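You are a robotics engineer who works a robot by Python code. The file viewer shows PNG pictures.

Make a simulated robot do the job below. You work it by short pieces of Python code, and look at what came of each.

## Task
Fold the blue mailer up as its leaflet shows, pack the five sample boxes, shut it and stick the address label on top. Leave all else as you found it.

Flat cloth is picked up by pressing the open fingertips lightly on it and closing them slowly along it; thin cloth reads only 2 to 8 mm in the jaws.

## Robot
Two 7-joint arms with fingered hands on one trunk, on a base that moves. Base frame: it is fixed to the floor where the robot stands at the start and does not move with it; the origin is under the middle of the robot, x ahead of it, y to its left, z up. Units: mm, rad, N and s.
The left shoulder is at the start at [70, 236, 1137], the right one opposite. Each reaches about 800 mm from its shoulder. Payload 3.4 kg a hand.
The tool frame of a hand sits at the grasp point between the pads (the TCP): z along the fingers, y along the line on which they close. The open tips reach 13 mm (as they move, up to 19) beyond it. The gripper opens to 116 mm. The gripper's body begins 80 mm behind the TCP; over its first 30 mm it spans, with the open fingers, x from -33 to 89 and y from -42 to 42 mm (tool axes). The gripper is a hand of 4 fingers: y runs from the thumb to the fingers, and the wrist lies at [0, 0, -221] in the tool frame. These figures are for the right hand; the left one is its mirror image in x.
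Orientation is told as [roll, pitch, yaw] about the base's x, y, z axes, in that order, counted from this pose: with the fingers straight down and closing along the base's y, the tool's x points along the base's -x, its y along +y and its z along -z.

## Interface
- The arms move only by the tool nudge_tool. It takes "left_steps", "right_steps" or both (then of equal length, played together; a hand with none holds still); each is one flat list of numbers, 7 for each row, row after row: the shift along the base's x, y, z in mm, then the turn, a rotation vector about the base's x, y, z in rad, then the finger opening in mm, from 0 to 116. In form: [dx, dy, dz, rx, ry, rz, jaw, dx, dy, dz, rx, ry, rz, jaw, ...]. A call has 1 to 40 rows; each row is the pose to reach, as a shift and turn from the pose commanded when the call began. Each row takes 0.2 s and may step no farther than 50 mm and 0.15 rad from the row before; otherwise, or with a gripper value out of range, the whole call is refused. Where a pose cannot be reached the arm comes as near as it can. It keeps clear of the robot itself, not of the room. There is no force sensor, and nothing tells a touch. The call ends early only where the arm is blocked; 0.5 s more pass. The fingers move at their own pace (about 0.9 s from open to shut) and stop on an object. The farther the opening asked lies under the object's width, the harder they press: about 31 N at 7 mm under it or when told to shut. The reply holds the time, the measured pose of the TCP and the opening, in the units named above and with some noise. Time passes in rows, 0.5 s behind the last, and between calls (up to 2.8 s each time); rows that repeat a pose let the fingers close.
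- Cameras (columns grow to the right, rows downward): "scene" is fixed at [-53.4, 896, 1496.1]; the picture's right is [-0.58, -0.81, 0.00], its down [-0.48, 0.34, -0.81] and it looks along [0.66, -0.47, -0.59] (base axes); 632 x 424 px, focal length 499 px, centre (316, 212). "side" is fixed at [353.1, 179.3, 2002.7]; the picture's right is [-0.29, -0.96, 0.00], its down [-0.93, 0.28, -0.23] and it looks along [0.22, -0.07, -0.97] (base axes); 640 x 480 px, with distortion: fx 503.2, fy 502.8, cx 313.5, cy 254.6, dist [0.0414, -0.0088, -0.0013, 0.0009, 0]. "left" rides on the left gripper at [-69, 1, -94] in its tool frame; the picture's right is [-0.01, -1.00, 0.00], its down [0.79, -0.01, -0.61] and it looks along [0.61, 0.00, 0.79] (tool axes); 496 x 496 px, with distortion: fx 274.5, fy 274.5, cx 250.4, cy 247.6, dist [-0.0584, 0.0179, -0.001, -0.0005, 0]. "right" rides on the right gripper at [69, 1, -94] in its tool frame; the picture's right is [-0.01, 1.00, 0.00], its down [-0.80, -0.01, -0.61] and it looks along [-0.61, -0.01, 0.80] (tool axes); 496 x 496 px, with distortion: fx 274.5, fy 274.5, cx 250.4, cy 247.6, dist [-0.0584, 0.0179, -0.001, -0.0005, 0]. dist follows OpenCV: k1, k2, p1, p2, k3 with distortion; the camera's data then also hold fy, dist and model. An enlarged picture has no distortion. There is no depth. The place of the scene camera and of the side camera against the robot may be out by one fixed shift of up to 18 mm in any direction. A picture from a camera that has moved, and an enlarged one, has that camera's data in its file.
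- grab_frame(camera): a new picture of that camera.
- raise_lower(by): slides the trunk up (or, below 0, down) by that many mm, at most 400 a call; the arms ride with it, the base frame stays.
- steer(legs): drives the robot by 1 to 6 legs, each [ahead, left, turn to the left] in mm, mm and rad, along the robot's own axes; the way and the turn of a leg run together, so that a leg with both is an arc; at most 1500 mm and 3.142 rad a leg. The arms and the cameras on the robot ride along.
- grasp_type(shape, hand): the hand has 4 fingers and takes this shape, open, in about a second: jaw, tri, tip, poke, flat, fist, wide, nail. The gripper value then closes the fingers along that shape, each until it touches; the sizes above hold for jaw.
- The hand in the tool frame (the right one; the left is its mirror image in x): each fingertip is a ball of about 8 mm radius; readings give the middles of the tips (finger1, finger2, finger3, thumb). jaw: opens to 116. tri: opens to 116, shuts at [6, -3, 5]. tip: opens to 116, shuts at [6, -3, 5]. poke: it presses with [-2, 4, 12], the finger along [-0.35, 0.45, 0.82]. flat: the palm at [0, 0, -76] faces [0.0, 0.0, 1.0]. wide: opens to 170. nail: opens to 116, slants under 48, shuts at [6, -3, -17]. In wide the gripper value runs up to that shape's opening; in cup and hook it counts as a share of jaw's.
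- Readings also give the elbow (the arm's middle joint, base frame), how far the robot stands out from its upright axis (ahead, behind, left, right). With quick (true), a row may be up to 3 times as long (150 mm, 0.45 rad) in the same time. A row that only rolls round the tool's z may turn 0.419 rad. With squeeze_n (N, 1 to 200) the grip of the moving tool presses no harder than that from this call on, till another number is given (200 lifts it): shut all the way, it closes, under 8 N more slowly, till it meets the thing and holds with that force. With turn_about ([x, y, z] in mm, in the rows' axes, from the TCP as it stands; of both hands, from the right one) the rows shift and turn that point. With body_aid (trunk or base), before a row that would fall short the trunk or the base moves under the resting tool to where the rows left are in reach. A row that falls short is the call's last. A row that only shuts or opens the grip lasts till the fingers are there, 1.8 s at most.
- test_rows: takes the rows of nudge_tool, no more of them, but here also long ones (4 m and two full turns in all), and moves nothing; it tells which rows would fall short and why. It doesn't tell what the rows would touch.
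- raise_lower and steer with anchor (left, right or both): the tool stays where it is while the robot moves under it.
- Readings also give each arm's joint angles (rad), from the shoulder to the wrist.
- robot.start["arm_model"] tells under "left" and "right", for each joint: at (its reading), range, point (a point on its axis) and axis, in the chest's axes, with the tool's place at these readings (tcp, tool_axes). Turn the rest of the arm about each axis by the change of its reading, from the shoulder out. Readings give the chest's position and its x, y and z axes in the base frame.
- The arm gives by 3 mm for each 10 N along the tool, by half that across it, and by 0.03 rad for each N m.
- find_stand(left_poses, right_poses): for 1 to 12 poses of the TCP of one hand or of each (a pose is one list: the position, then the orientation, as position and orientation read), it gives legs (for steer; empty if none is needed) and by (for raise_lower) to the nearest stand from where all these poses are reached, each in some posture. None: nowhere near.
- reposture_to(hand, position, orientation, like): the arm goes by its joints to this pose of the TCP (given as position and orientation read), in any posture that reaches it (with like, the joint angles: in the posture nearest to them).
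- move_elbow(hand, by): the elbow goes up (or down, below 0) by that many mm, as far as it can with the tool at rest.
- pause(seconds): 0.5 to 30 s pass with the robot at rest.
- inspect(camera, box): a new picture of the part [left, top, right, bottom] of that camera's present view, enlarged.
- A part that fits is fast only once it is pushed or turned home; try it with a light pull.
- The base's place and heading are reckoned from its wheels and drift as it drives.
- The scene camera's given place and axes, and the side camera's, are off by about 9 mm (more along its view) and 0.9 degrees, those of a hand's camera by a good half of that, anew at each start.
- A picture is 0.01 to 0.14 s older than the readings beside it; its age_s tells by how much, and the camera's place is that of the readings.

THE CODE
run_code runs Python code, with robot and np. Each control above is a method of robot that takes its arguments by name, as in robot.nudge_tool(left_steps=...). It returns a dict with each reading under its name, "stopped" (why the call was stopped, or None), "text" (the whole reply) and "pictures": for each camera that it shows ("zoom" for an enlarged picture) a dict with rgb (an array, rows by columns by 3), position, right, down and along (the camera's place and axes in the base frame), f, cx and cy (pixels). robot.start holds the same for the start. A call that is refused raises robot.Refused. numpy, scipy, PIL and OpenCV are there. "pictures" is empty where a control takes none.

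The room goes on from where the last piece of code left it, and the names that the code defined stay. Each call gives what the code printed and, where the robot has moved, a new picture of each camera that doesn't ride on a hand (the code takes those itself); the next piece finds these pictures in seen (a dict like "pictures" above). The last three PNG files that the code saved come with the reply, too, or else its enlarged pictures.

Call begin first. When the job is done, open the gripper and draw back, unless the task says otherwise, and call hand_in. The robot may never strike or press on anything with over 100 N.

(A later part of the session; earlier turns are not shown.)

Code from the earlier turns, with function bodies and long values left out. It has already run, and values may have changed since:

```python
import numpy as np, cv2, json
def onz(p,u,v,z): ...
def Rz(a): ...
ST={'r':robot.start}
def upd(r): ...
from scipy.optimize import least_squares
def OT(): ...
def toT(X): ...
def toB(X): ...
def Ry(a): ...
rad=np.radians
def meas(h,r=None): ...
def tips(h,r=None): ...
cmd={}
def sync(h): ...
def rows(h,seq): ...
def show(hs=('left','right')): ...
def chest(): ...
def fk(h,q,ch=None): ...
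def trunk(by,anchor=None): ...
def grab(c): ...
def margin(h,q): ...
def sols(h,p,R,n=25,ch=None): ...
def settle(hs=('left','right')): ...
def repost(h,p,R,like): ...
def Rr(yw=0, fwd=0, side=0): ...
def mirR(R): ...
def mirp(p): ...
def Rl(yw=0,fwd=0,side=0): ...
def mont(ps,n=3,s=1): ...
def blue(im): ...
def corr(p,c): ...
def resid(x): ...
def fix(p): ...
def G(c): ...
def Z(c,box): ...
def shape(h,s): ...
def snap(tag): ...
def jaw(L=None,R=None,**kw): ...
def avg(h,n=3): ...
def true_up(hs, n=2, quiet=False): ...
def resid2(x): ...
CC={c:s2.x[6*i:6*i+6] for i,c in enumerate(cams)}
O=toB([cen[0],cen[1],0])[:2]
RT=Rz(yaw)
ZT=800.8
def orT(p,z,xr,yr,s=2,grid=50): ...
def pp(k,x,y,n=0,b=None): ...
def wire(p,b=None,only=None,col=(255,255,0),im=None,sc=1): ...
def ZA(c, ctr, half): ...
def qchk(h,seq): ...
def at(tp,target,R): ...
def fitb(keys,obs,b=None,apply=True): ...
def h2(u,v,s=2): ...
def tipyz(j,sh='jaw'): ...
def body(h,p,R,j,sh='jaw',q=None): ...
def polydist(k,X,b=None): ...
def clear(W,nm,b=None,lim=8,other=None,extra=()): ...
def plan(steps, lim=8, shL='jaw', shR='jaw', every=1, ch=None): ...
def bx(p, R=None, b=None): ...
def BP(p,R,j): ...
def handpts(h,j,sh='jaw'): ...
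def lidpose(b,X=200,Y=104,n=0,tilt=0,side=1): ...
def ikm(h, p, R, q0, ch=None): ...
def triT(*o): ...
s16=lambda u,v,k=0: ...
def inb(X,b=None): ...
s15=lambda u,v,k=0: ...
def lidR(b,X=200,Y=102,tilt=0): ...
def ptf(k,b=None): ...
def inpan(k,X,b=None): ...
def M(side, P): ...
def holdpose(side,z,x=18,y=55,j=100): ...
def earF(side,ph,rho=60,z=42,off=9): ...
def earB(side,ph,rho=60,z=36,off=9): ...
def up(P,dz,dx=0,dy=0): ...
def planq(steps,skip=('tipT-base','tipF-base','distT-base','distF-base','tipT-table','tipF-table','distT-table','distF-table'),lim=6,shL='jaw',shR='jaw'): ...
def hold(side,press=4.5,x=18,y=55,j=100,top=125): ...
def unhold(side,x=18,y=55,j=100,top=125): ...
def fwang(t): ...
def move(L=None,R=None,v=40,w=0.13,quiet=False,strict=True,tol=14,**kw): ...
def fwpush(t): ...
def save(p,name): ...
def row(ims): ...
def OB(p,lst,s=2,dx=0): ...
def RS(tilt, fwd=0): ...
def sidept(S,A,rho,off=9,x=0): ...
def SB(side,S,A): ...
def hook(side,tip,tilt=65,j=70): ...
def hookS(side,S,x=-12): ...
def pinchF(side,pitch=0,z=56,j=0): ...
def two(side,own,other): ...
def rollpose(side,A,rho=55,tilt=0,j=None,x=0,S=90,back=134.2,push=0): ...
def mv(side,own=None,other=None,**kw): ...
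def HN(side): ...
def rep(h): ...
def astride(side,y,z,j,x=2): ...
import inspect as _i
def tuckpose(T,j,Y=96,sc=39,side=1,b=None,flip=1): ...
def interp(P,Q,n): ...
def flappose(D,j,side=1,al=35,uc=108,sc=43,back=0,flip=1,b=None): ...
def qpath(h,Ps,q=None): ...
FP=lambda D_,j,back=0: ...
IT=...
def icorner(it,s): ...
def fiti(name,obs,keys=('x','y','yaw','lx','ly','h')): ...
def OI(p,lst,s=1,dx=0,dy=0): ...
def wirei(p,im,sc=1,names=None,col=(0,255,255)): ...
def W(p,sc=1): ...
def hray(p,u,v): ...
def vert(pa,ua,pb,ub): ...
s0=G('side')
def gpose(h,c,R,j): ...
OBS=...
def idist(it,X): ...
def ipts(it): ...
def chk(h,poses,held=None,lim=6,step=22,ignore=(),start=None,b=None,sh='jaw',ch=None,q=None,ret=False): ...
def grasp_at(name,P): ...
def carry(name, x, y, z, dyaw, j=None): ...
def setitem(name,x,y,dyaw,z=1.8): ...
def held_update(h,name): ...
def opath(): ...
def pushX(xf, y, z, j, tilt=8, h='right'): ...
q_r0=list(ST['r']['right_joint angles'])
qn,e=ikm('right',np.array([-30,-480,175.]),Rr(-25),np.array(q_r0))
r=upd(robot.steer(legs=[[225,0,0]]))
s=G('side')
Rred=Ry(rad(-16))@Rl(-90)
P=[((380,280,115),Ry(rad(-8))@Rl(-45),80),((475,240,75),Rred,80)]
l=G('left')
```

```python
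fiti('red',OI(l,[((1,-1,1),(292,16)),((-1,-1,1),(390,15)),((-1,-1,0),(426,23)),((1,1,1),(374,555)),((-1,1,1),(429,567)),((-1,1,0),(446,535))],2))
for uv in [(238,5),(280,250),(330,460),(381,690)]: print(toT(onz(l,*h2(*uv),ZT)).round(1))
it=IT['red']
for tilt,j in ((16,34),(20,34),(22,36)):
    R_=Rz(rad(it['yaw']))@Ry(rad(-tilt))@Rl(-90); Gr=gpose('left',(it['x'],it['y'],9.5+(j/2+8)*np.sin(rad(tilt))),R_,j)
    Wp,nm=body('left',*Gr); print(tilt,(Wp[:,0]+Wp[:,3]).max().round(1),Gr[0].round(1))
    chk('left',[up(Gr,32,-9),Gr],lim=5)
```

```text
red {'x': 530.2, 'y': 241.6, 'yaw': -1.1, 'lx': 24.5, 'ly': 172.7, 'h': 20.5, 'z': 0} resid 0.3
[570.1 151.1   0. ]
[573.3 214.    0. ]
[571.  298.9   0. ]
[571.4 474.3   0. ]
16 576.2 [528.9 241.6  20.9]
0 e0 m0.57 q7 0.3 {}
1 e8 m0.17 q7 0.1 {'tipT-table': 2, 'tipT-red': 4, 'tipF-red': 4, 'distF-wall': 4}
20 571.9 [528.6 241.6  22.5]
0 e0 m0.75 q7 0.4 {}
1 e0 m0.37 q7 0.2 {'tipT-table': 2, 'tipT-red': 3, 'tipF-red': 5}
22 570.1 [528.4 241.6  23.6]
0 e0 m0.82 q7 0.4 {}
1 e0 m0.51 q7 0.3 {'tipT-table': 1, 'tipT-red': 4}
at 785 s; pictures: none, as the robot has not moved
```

```python
trunk(-22)
tilt=19; j=35; R_=Rz(rad(it['yaw']))@Ry(rad(-tilt))@Rl(-90); Gr=gpose('left',(it['x'],it['y'],9.8+(j/2+8)*np.sin(rad(tilt))),R_,j)
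move(L=[up(Gr,34,-10),up(Gr,20,-4)],v=15,quiet=True); true_up('left',1,True); rep('left')
move(L=[up(Gr,8,-1),Gr],v=4,quiet=True); rep('left'); print(tips('left').round(1))
l=G('left'); save(W(l,2),'a.png')
```

```text
err [-1.   0.6 -0.5] rot [ 0.1 -0.1  0.1] w 35.0 tips [[503.0, 271.0, 45.0], [502.0, 309.0, 45.0]]
err [-1.9  1.5 -0.4] rot [ 0.1 -0.1  0.1] w 35.0 tips [[506.0, 272.0, 25.0], [505.0, 310.0, 25.0]]
[[551.6 224.   25.1]
 [551.8 261.4  25.1]
 [505.2 262.1   9.2]
 [504.2 225.   10.1]]
at 791 s; pictures: scene, side, a.png
```

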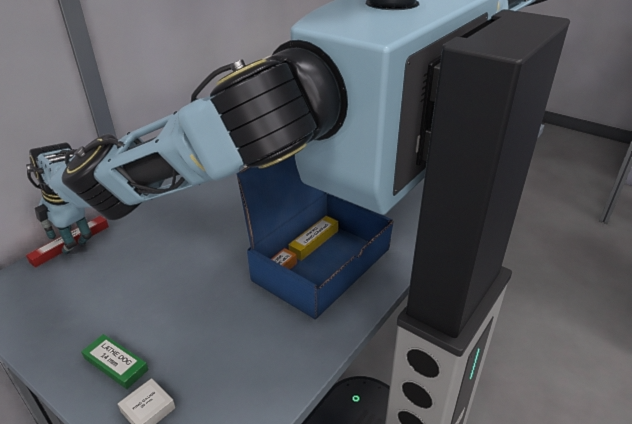

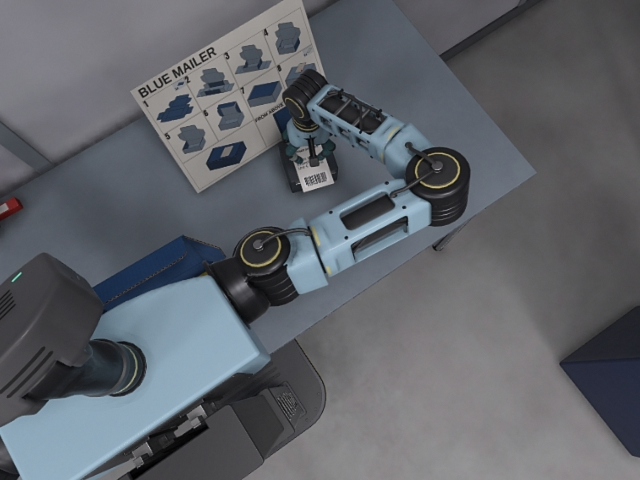

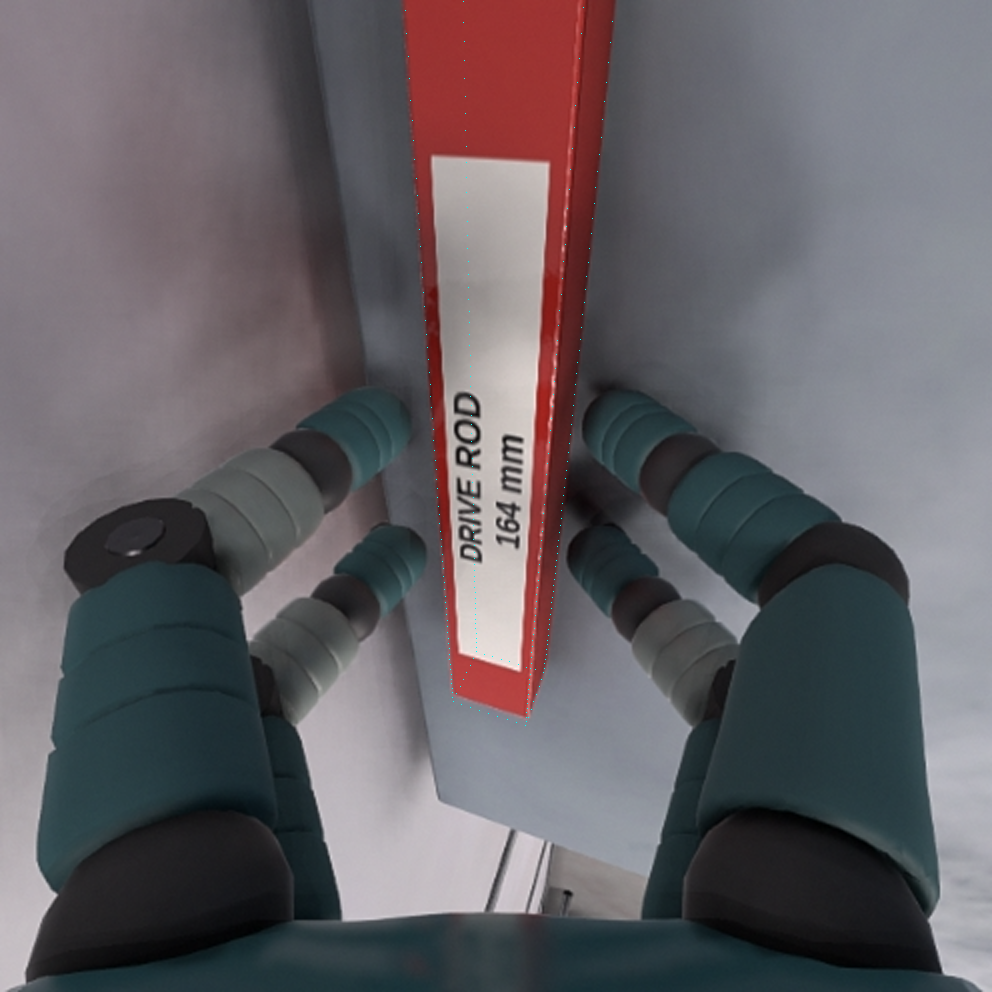

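```python
move(L=[up((Gr[0],Gr[1],27),-1.2)]*2,quiet=True,squeeze_n=7)
move(L=[(None,None,0)]*3,quiet=True,squeeze_n=7); rep('left'); print(tips('left').round(1))
grasp_at('red',(*meas('left'),0))
move(L=[up((Gr[0],Gr[1],0),-0.7,-30)],v=5,quiet=True,tol=8); rep('left'); print(tips('left').round(1))
held_update('left','red')
l=G('left'); save(W(l,2),'a.png')
```

```text
err [-1.8  0.9 -0. ] rot [-0. -0.  0.] w 24.9 tips [[501.0, 272.0, 23.0], [500.0, 309.0, 23.0]]
[[546.5 223.7  23. ]
 [547.4 260.8  22.9]
 [509.6 261.7  10.6]
 [509.  224.8  11.1]]
err [-1.6  1.3 -1. ] rot [ 0.2 -0.1  0.1] w 24.8 tips [[471.0, 271.0, 22.0], [470.0, 308.0, 22.0]]
[[516.8 224.2  22.5]
 [517.6 261.3  22.5]
 [479.8 262.2  10.1]
 [479.2 225.3  10.5]]
at 795 s; pictures: scene, side, a.png
```

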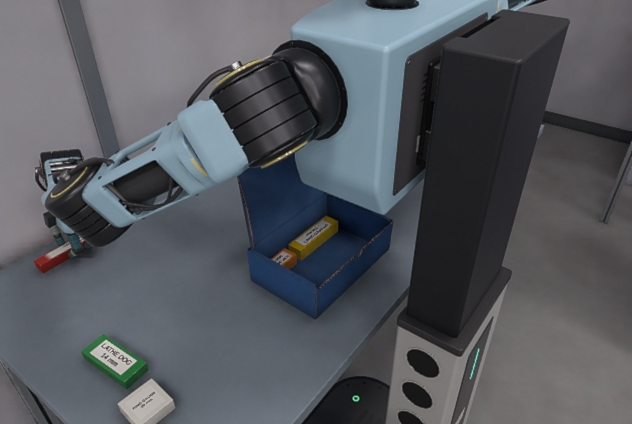

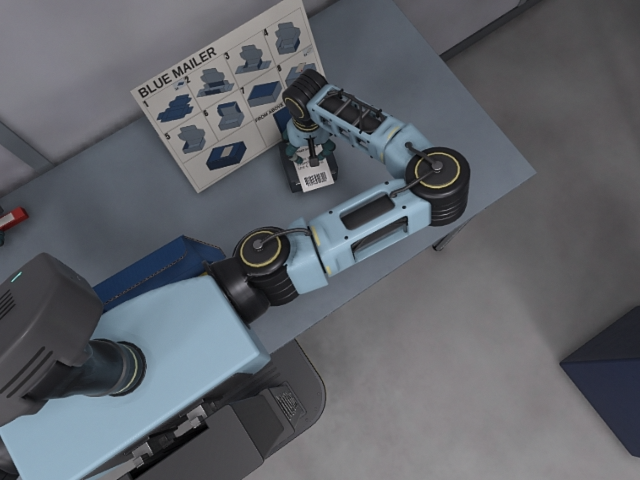

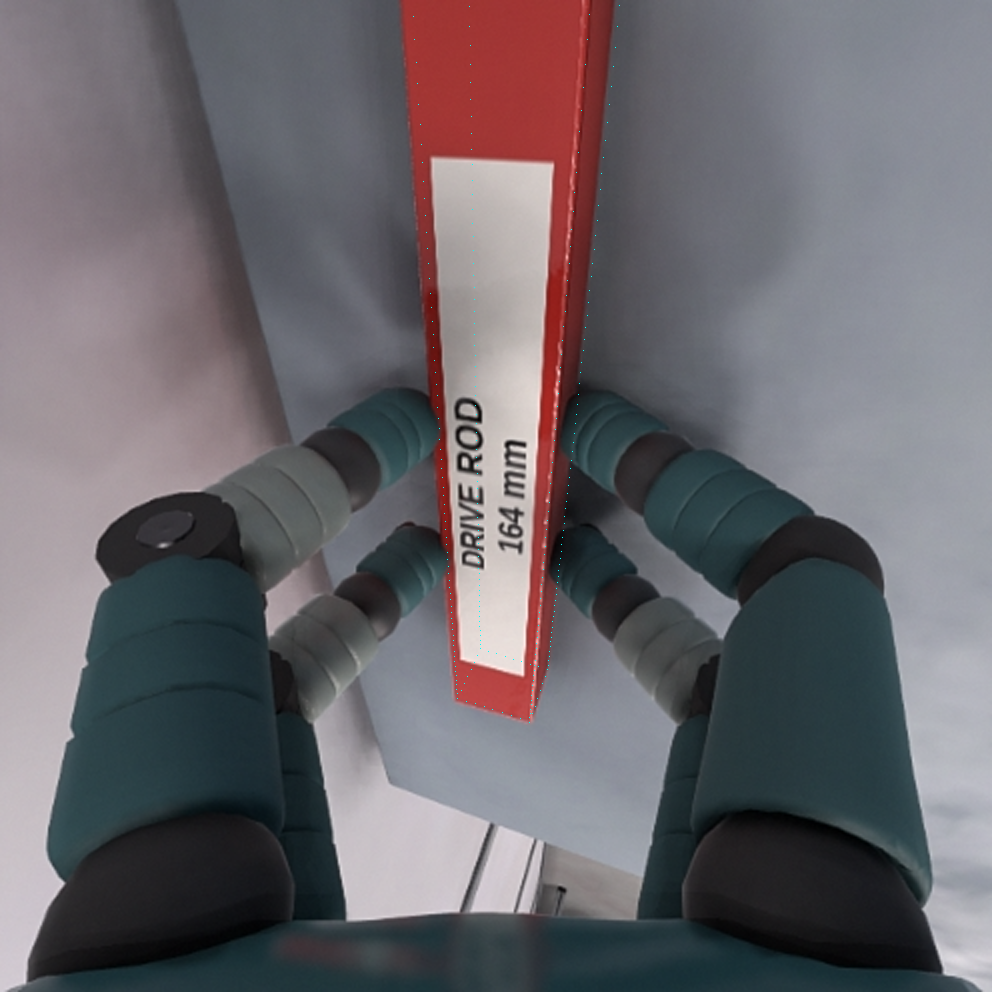

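```python
move(L=[up((Gr[0],Gr[1],0),-0.3,-75)],v=7,quiet=True,tol=8); held_update('left','red'); IT['red']['z']=0; it=IT['red']
move(L=[up((Gr[0],Gr[1],36),1.5,-75)]*3,quiet=True)
R2_=Rz(rad(it['yaw']))@Ry(rad(-8))@Rl(-90); Gr2=gpose('left',(it['x'],it['y'],13.3),R2_,36)
move(L=[up(Gr2,2)],v=4,w=0.04,quiet=True); true_up('left',1,True); move(L=[Gr2],quiet=True); print(tips('left').round(1))
move(L=[(None,None,0)]*3,quiet=True,squeeze_n=20); rep('left'); print(tips('left').round(1))
grasp_at('red',(*meas('left'),0))
move(L=[up((Gr2[0],Gr2[1],0),10)],v=5,quiet=True); move(L=[up((Gr2[0],Gr2[1],0),75)],v=20,quiet=True); rep('left')
held_update('left','red')
l=G('left'); c=ZA('scene',[450,240,90],140); save(row([W(l,2),W(c,1)]),'a.png')
```

```text
[[481.9 222.2  17.7]
 [482.6 259.6  18.2]
 [431.4 261.6  11.8]
 [430.6 224.2  12. ]]
err [-0.5  1.3  0.8] rot [ 0.3  0.3 -0.1] w 23.5 tips [[426.0, 267.0, 15.0], [426.0, 305.0, 17.0]]
[[471.7 221.8  15.3]
 [473.4 259.9  16.9]
 [437.7 260.7  12. ]
 [436.2 223.3  11.7]]
err [1.4 1.4 0.9] rot [ 0.3  0.3 -0.1] w 23.5 tips [[428.0, 267.0, 90.0], [428.0, 306.0, 92.0]]
at 805 s; pictures: scene, side, a.png
```

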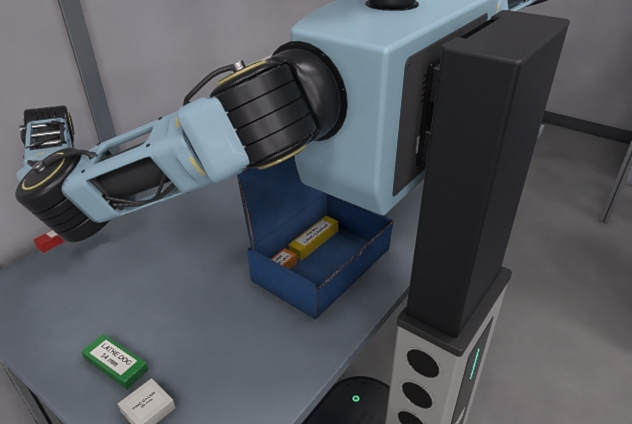

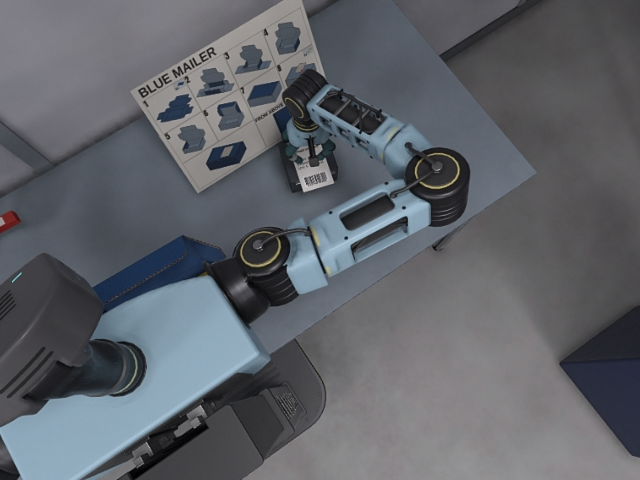

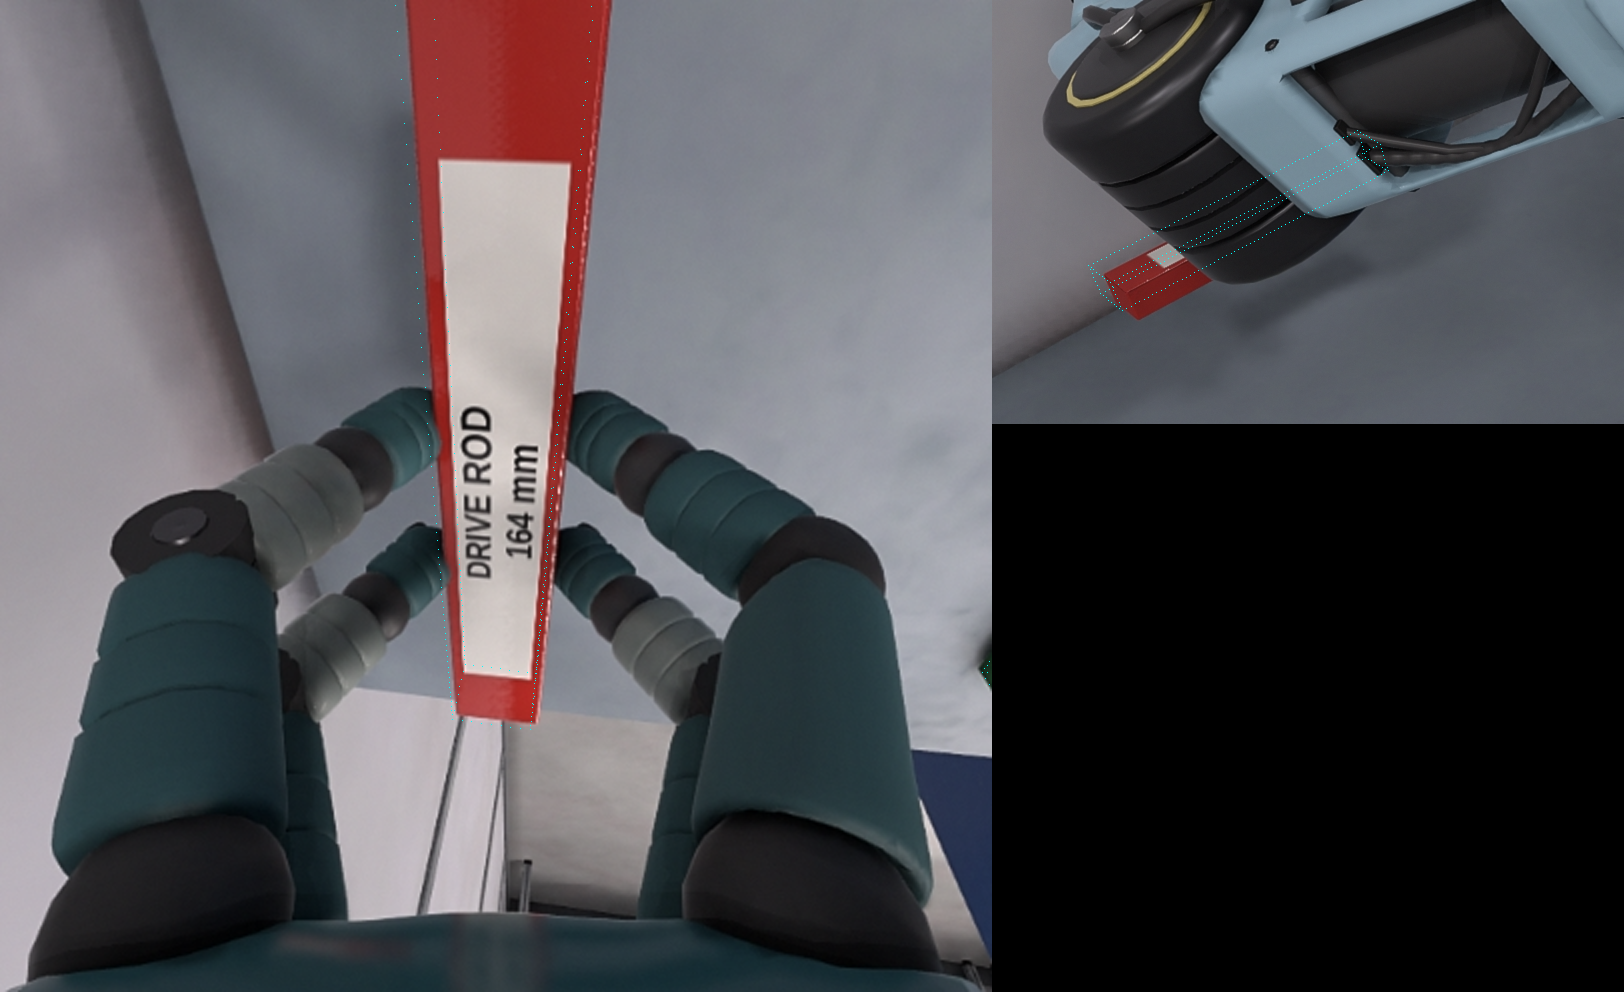

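```python
trunk(22)
move(L=[(cmd['left'][0]+np.array([-30,25,0]),None,0)],v=15,quiet=True)
r=upd(robot.steer(legs=[[-225,0,0]])); print(r['stopped'],r['robot x, y, heading']); sync('left'); sync('right'); show()
held_update('left','red')
l=G('left'); s=G('side')
save(row([W(l,2),W(s,2)]),'a.png')
```

```text
None [180.6, 345.6, 0.298]
left p [199.  268.3 115.4] err [0. 0. 0.] rot [0. 0. 0.] w 23.5 q [ 0.97  0.77 -1.13  1.38  1.09 -1.38  0.52] elb [-108.  403.  370.]
right p [ -51.7 -471.2  188.2] err [0. 0. 0.] rot [0. 0. 0.] w 30.1 q [ 1.17  1.85 -1.47  2.09  1.52 -1.27 -0.89] elb [-344. -509.  505.]
at 809 s; pictures: scene, side, a.png
```

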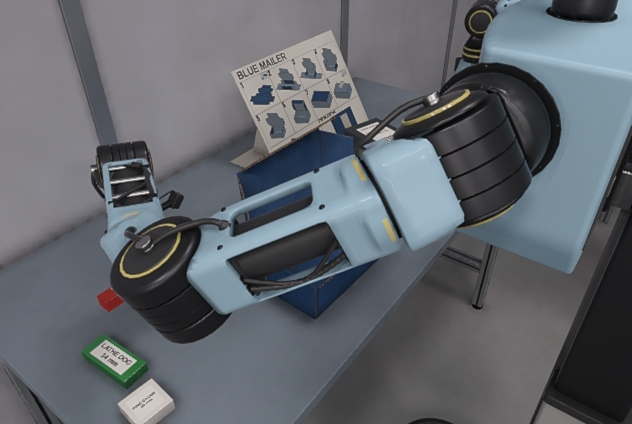

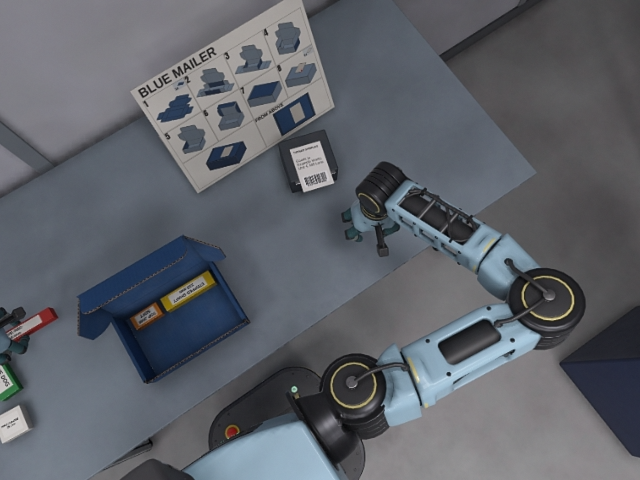

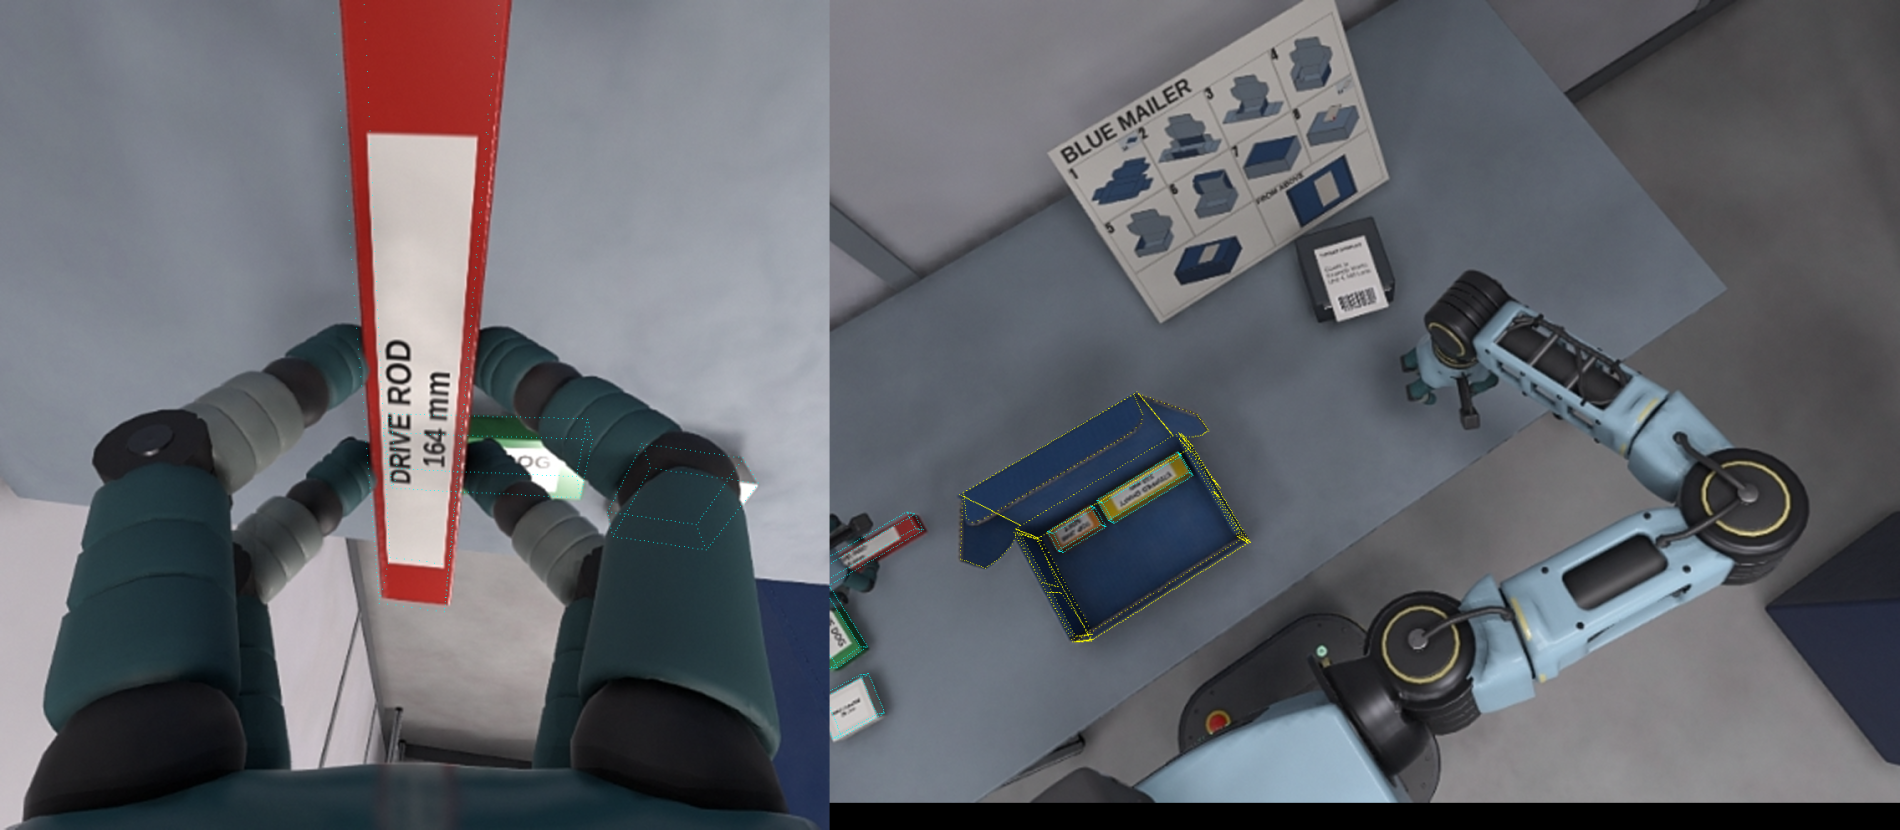

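```python
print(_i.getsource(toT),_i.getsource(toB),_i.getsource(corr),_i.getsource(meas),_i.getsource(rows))
A0=np.asarray(s0['rgb']).astype(np.float32); A1=np.mean([np.asarray(G('side')['rgb']).astype(np.float32) for _ in range(3)],0)
def shift(A0,A1,u,v,h=9):
    a=cv2.cvtColor(A0,cv2.COLOR_RGB2GRAY); b=cv2.cvtColor(A1,cv2.COLOR_RGB2GRAY); T_=cv2.getRectSubPix(a,(2*h+1,2*h+1),(u,v))
    f=lambda x:((cv2.getRectSubPix(b,(2*h+1,2*h+1),(float(u+x[0]),float(v+x[1])))*x[2]+x[3])-T_).ravel().astype(float)
    return least_squares(f,[0.1,0.1,1,0],diff_step=None,x_scale=[1,1,1,10],jac=lambda x:np.column_stack([(f(x+d)-f(x-d))/(2*d.sum()) for d in np.diag([.1,.1,.01,1])])).x
for uv in [(294,389),(232,432),(255,385),(213,425),(310,372),(313,178),(130,95)]:
    x=shift(A0,A1,*uv); z=ZT-560
    print(uv,x[:2].round(2),(toT(onz(s0,uv[0]+x[0],uv[1]+x[1],z))-toT(onz(s0,*uv,z))).round(1),toT(onz(s0,*uv,z)).round(0))
```

```text
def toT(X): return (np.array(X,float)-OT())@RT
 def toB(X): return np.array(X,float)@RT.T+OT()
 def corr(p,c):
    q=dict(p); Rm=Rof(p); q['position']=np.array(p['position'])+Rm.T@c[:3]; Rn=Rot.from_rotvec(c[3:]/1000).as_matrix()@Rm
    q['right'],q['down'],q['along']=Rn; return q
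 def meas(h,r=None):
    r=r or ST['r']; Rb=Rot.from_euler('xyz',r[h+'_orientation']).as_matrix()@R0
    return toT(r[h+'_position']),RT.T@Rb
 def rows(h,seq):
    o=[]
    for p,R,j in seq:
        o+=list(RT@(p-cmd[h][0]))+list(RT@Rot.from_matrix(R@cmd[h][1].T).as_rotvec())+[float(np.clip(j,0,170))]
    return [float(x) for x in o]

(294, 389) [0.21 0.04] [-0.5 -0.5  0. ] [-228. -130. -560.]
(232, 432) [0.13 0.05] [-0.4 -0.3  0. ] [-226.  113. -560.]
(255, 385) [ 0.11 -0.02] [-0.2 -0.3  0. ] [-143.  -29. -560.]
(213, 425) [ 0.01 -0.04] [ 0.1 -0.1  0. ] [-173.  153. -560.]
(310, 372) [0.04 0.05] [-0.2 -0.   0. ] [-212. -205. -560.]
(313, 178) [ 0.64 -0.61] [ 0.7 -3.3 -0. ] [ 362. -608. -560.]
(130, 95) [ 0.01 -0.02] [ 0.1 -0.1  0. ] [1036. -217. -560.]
at 809 s; pictures: none, as the robot has not moved
```

```python
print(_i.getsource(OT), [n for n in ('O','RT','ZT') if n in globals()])
r=upd(robot.pause(seconds=0.5)); print(r['robot x, y, heading'],r['chest axes'][0],r['chest position'])
dth=np.arctan2(r['chest axes'][0][1],r['chest axes'][0][0])-np.arctan2(0.2977,0.9547); print(dth)
```

```text
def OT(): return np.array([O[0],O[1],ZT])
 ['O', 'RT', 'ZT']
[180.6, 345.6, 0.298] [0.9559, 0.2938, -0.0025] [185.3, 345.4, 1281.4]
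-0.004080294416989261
at 810 s; pictures: scene, side
```

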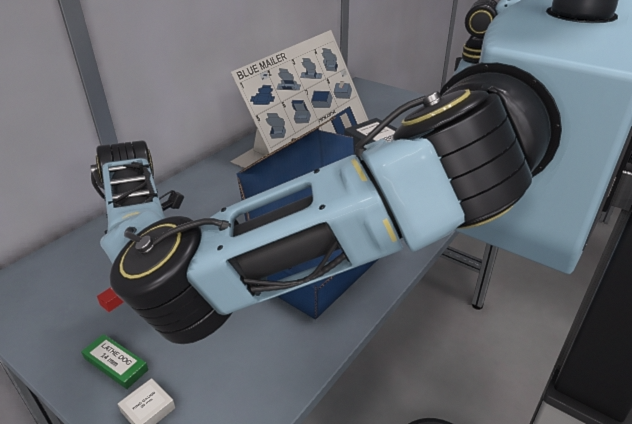

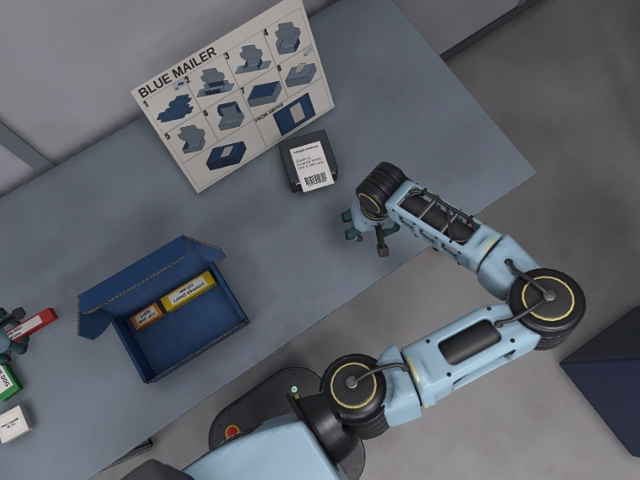

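```python
DR={'R':np.eye(3),'t':np.zeros(3)}
def fix(p):
    q=corr(p,CC[p['cam']])
    if p['cam'] in ('side','scene'):
        q['position']=DR['R']@np.array(q['position'])+DR['t']
        for k in ('right','down','along'): q[k]=DR['R']@np.array(q[k])
    return q
def drift(c,dt,dth):
    # the old base frame appears turned by dth about c and shifted by dt in the present odometry frame
    global O,RT
    Q=Rz(dth); c=np.array([c[0],c[1],0.]); t=c-Q@c+np.array([dt[0],dt[1],0.])
    o=Q@np.array([O[0],O[1],0.])+t; O=np.array(o[:2]); RT=Q@RT; DR['R']=Q@DR['R']; DR['t']=Q@DR['t']+t
    sync('left'); sync('right')
drift((183.9,342.3),(-2.6+0.2,2.3+0.4),-0.005)
held_update('left','red')
path=[carry('red',-35,290,100,0,23),carry('red',-35,0,100,0,23),carry('red',3,0,90,0,23),carry('red',3,0,35,0,23),carry('red',5,0,2,0,23),carry('red',5,0,2,0,33),carry('red',3,0,40,0,33)]
chk('left',path,held='red')
```

```text
0 e0 m0.29 q7 0.9 {}
1 e0 m0.28 q7 1.6 {}
2 e0 m0.62 q7 1.5 {}
3 e0 m0.60 q7 1.5 {}
4 e0 m0.59 q7 1.4 {'tipT-base': 4, 'tipT-table': 5}
5 e0 m0.59 q7 1.4 {'tipT-base': 3, 'tipT-table': 5, 'distF-yellow': 3}
6 e0 m0.61 q7 1.4 {}
at 810 s; pictures: none, as the robot has not moved
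```

```python
move(L=[(a,b_,0) for a,b_,c_ in path[:3]],v=28,quiet=True); true_up('left',1,True); rep('left'); held_update('left','red')
l=G('left'); s=ZA('side',[41,-30,60],200)
save(row([W(l,2),W(s,2)]),'a.png')
```

```text
err [-2.8  0.4 -0.8] rot [-0.1  0.1 -0.2] w 23.6 tips [[15.0, -17.0, 105.0], [16.0, 20.0, 106.0]]
at 815 s; pictures: scene, side, a.png
```

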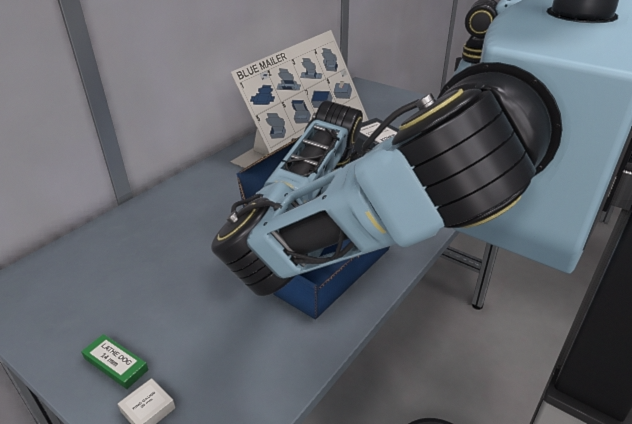

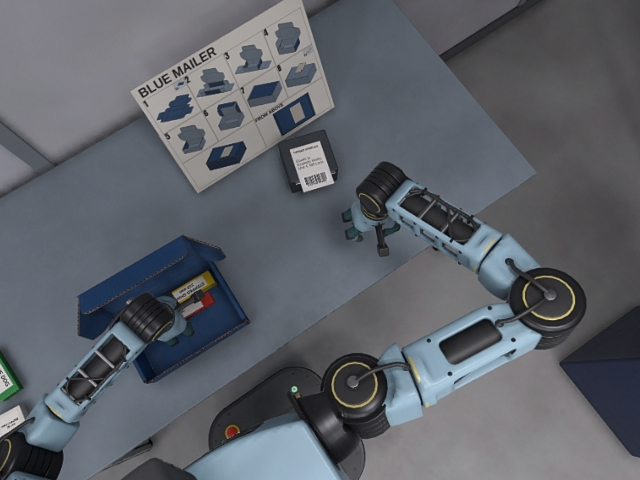

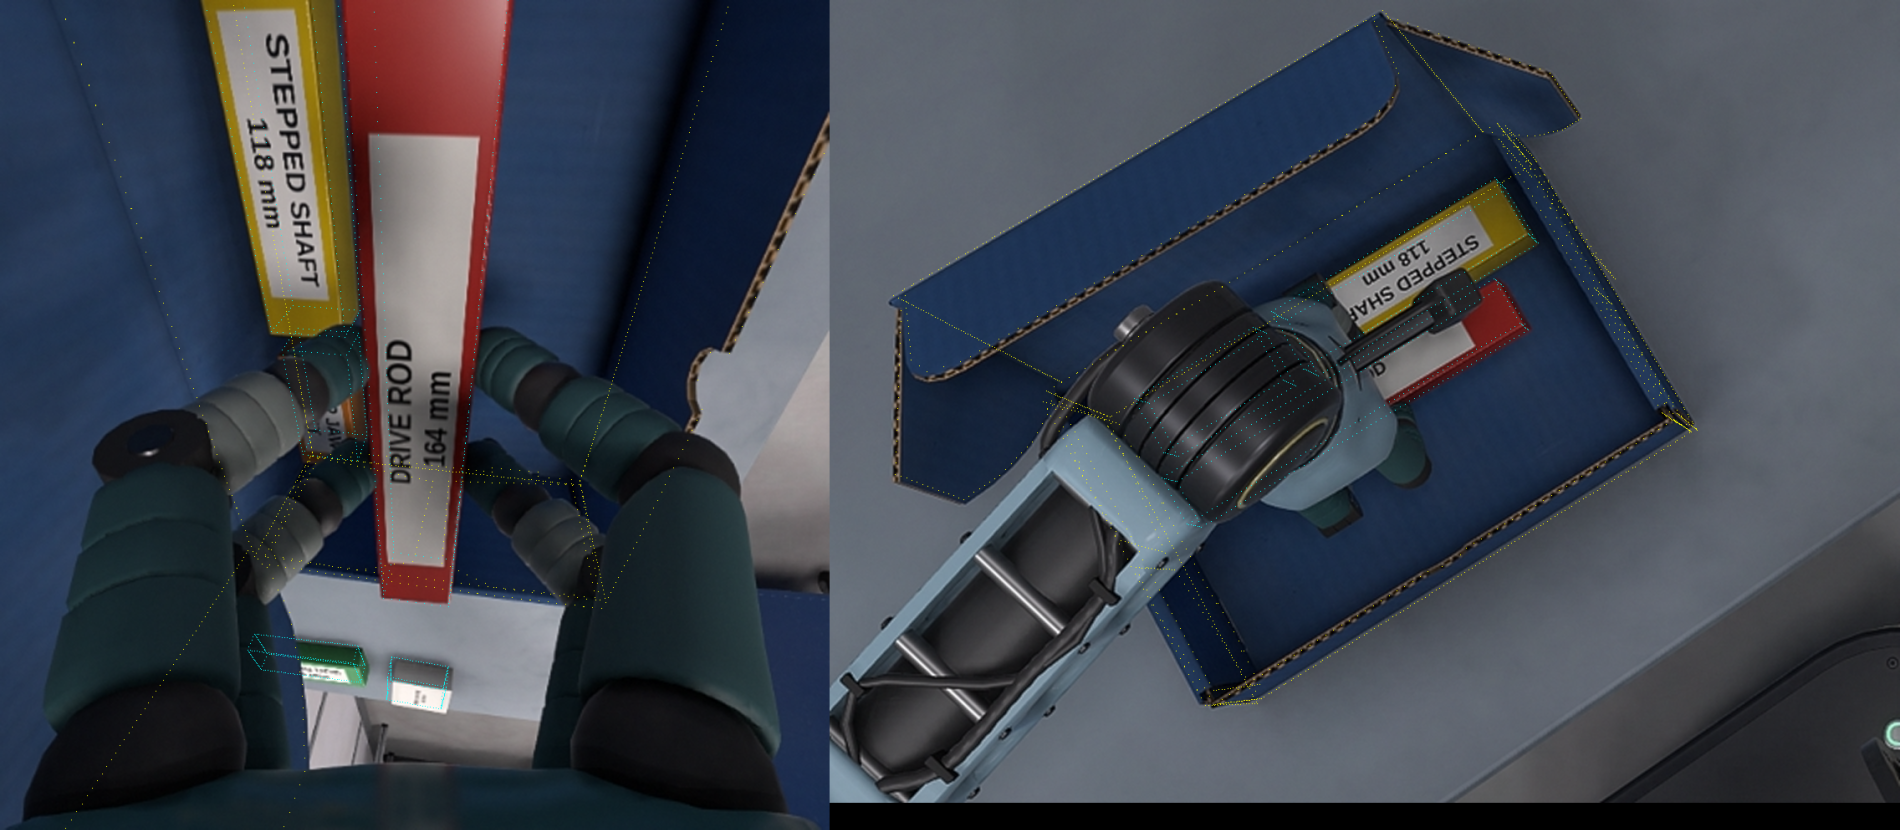

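```python
move(L=[carry('red',4,0,12,0,0)],v=14,quiet=True); true_up('left',1,True); move(L=[carry('red',4,0,1.8,0,0)],v=3,quiet=True); rep('left')
held_update('left','red'); IT['red']['z']=1.8; print(inb([IT['red']['x'],IT['red']['y'],0]))
move(L=[(None,None,33)]*3,quiet=True)
move(L=[carry('red',2,0,35,0,33)],v=10,quiet=True)
pre=[BP((-10,0,55),Rl(-45,5),60),pushX(-15,0,45,80,h='left'),pushX(-15,0,23,80,h='left')]
chk('left',pre+[pushX(-14,0,17,80,h='left')])
```

```text
err [0.1 0.5 1.1] rot [ 0.1  0.1 -0.1] w 23.9 tips [[19.0, -17.0, 20.0], [20.0, 21.0, 20.0]]
[4.059 0.567 0.   ]
0 e0 m0.58 q7 0.6 {}
1 e0 m0.60 q7 0.1 {}
2 e0 m0.62 q7 0.1 {'distT-F': 4, 'distF-F': 4, 'proxT-F': 2, 'proxF-F': 2}
3 e0 m0.61 q7 0.0 {'tipT-base': 2, 'tipF-base': 2, 'distT-F': 5, 'proxT-F': 3, 'distF-F': 5, 'proxF-F': 3, 'tipT-table': 4, 'tipF-table': 4, 'tipT-red': 6, 'tipF-red': 6}
at 822 s; pictures: scene, side
```

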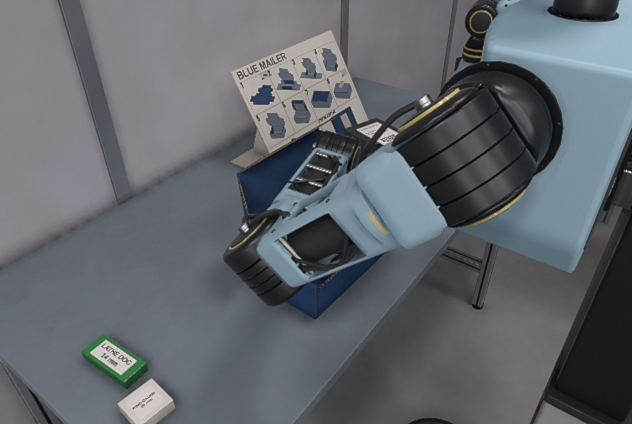

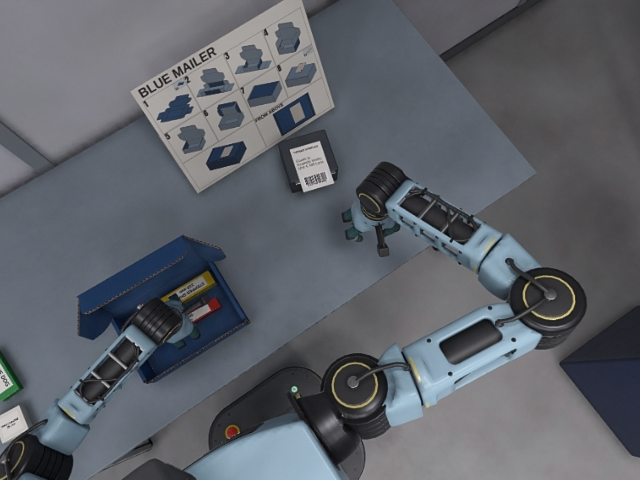

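```python
PX=lambda x,z,y=0,j=80: pushX(x,y,z,j,tilt=3,h='left')
pre=[BP((-10,0,55),Rl(-45,3),60),PX(-14,45),PX(-14,27)]
chk('left',pre+[PX(-13,14)])
move(L=pre,v=25,quiet=True); true_up('left',1,True)
move(L=[PX(-13,14)],v=5,quiet=True); rep('left')
move(L=[PX(19,14)],v=5,quiet=True,tol=8); rep('left')
setitem('red',31,0.5,0)
ex=[PX(5,18),BP((-30,0,112),Rl(0),80),BP((-32,230,112),Rl(0),80)]
chk('left',ex,ignore=('red',))
move(L=ex,v=30,quiet=True)
it=IT['white']; Rw=Rz(rad(it['yaw']))@Rl(0); Gw=gpose('left',(it['x'],it['y'],11.5),Rw,80)
move(L=[up(Gw,75)],v=30,quiet=True); true_up('left',1,True); rep('left')
l=G('left'); s=ZA('side',[41,-30,60],200)
save(row([W(l,2),W(s,2)]),'a.png')
```

```text
0 e0 m0.59 q7 0.6 {}
1 e0 m0.61 q7 -0.0 {}
2 e0 m0.62 q7 -0.1 {}
3 e0 m0.61 q7 -0.1 {'tipT-base': 2, 'tipF-base': 2, 'tipT-table': 4, 'tipF-table': 4, 'tipT-red': 5, 'distT-red': 5, 'tipF-red': 5, 'distF-red': 5}
err [-0.   1.5 -1.1] rot [0.1 0.1 0.2] w 79.8 tips [[-58.0, -45.0, 11.0], [-21.0, -46.0, 12.0]]
err [-1.6  1.1  0.2] rot [-0.   0.3  0.2] w 79.8 tips [[-28.0, -46.0, 12.0], [9.0, -47.0, 15.0]]
0 e0 m0.62 q7 -0.2 {}
1 e0 m0.60 q7 -0.1 {}
2 e0 m0.42 q7 -0.5 {}
err [ 0.8 -0.2 -2.1] rot [ 0.2 -0.1 -0.3] w 79.9 tips [[-8.0, 379.0, 84.0], [30.0, 376.0, 85.0]]
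at 836 s; pictures: scene, side, a.png
```

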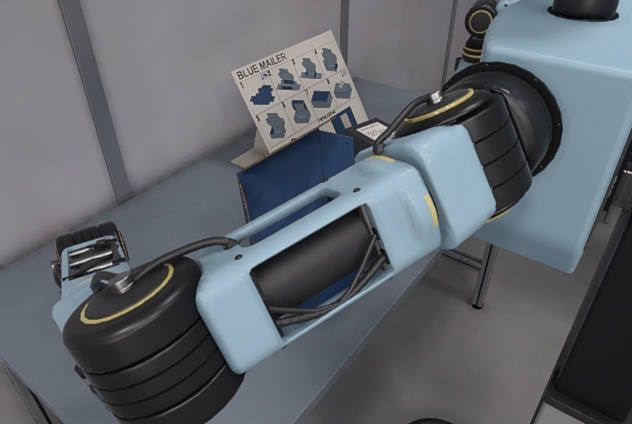

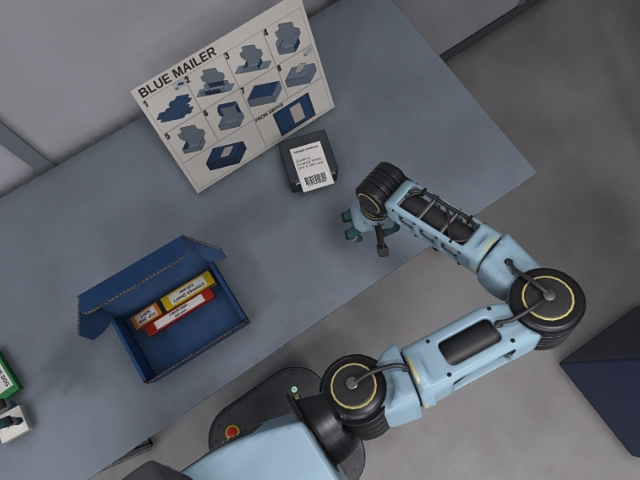

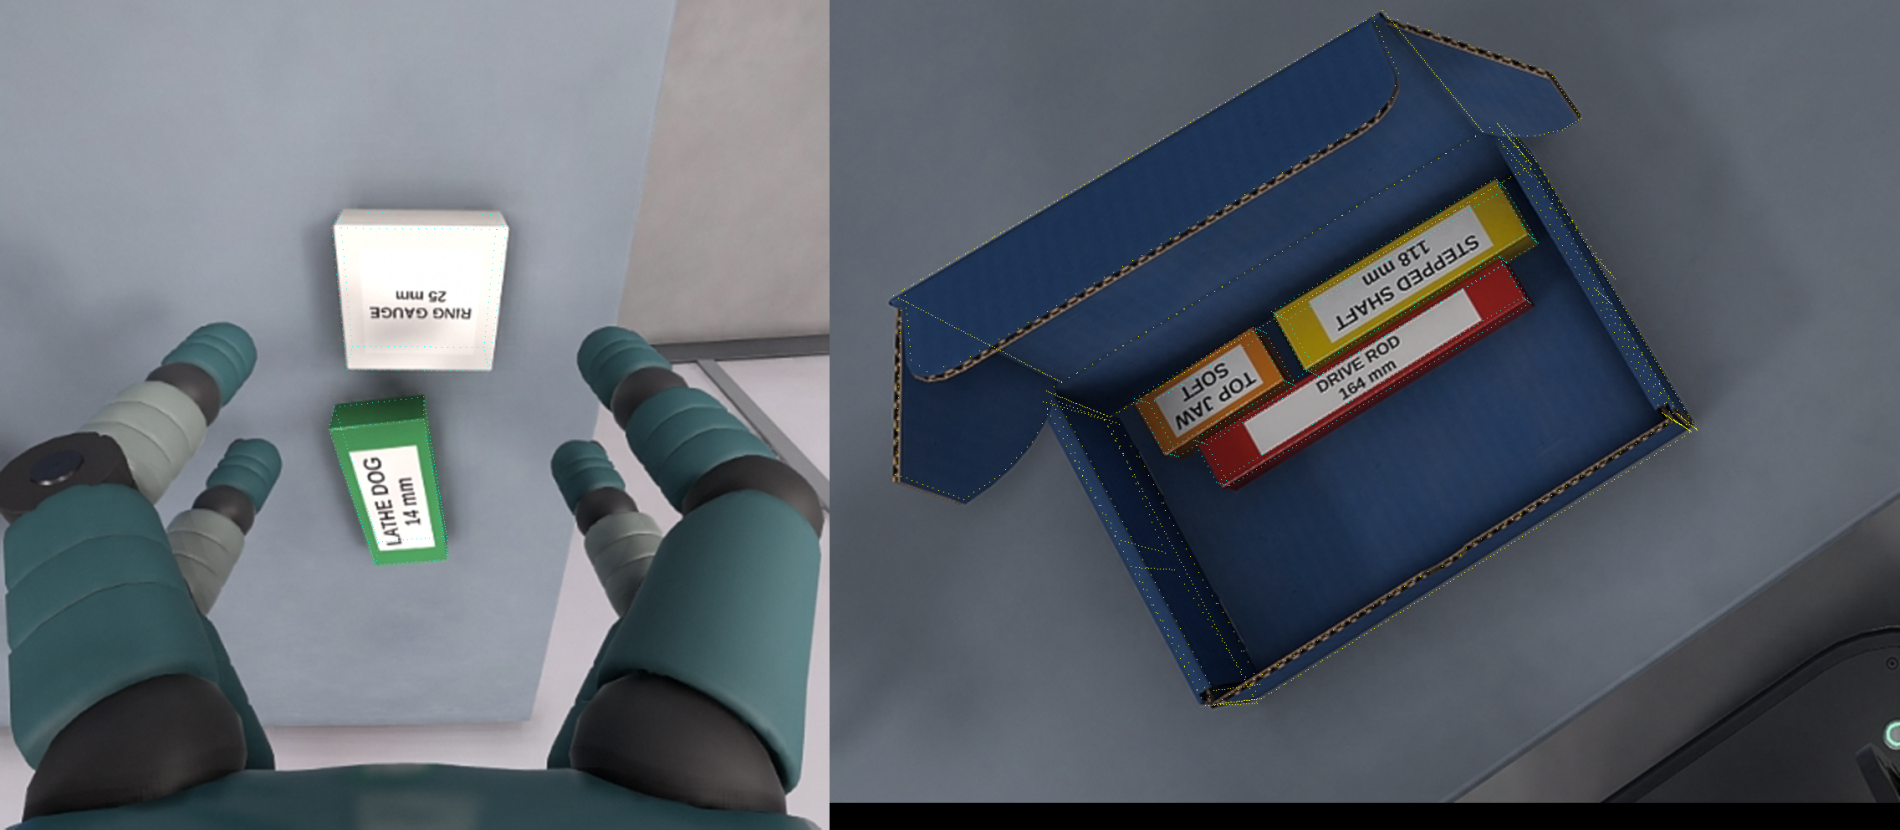

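```python
setitem('red',29.5,0.5,0)
move(L=[up((Gw[0],Gw[1],76),18)],v=18,quiet=True); true_up('left',1,True)
move(L=[(Gw[0],Gw[1],74)],v=7,quiet=True); rep('left')
move(L=[(None,None,0)]*3,quiet=True,squeeze_n=20); rep('left')
grasp_at('white',(*meas('left'),0))
move(L=[up((Gw[0],Gw[1],0),10)],v=5,quiet=True); move(L=[up((Gw[0],Gw[1],0),95)],v=22,quiet=True); rep('left')
assert 52<ST['r']['left_width']<64
path=[carry('white',-30,260,98,0,58),carry('white',-30,38,98,0,58),carry('white',-18,38,80,0,58),carry('white',-18,38,30,0,58),carry('white',-18,38,2,0,58),carry('white',-18,38,2,0,68),carry('white',-18,36,35,0,68)]
chk('left',path,held='white')
held_update('left','white'); l=G('left'); save(W(l,2),'a.png')
```

```text
err [-0.7  0.1 -1.3] rot [ 0.2 -0.   0.2] w 72.9 tips [[-9.0, 381.0, 10.0], [29.0, 380.0, 10.0]]
err [-0.8  0.2 -1.6] rot [ 0.1 -0.   0.2] w 54.1 tips [[-8.0, 392.0, 11.0], [30.0, 390.0, 9.0]]
err [-1.8 -0.   1.4] rot [-0.1  0.4  0.2] w 54.1 tips [[-9.0, 391.0, 109.0], [28.0, 390.0, 107.0]]
0 e0 m0.42 q7 -0.6 {}
1 e0 m0.42 q7 -0.1 {}
2 e0 m0.64 q7 -0.1 {}
3 e0 m0.67 q7 -0.2 {}
4 e0 m0.70 q7 -0.2 {'tipT-base': 2, 'tipF-base': 2, 'tipT-table': 4, 'tipF-table': 4}
5 e0 m0.70 q7 -0.2 {'tipT-base': 2, 'tipF-base': 2, 'tipT-table': 4, 'tipF-table': 4}
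6 e0 m0.71 q7 -0.2 {}
at 844 s; pictures: scene, side, a.png
```

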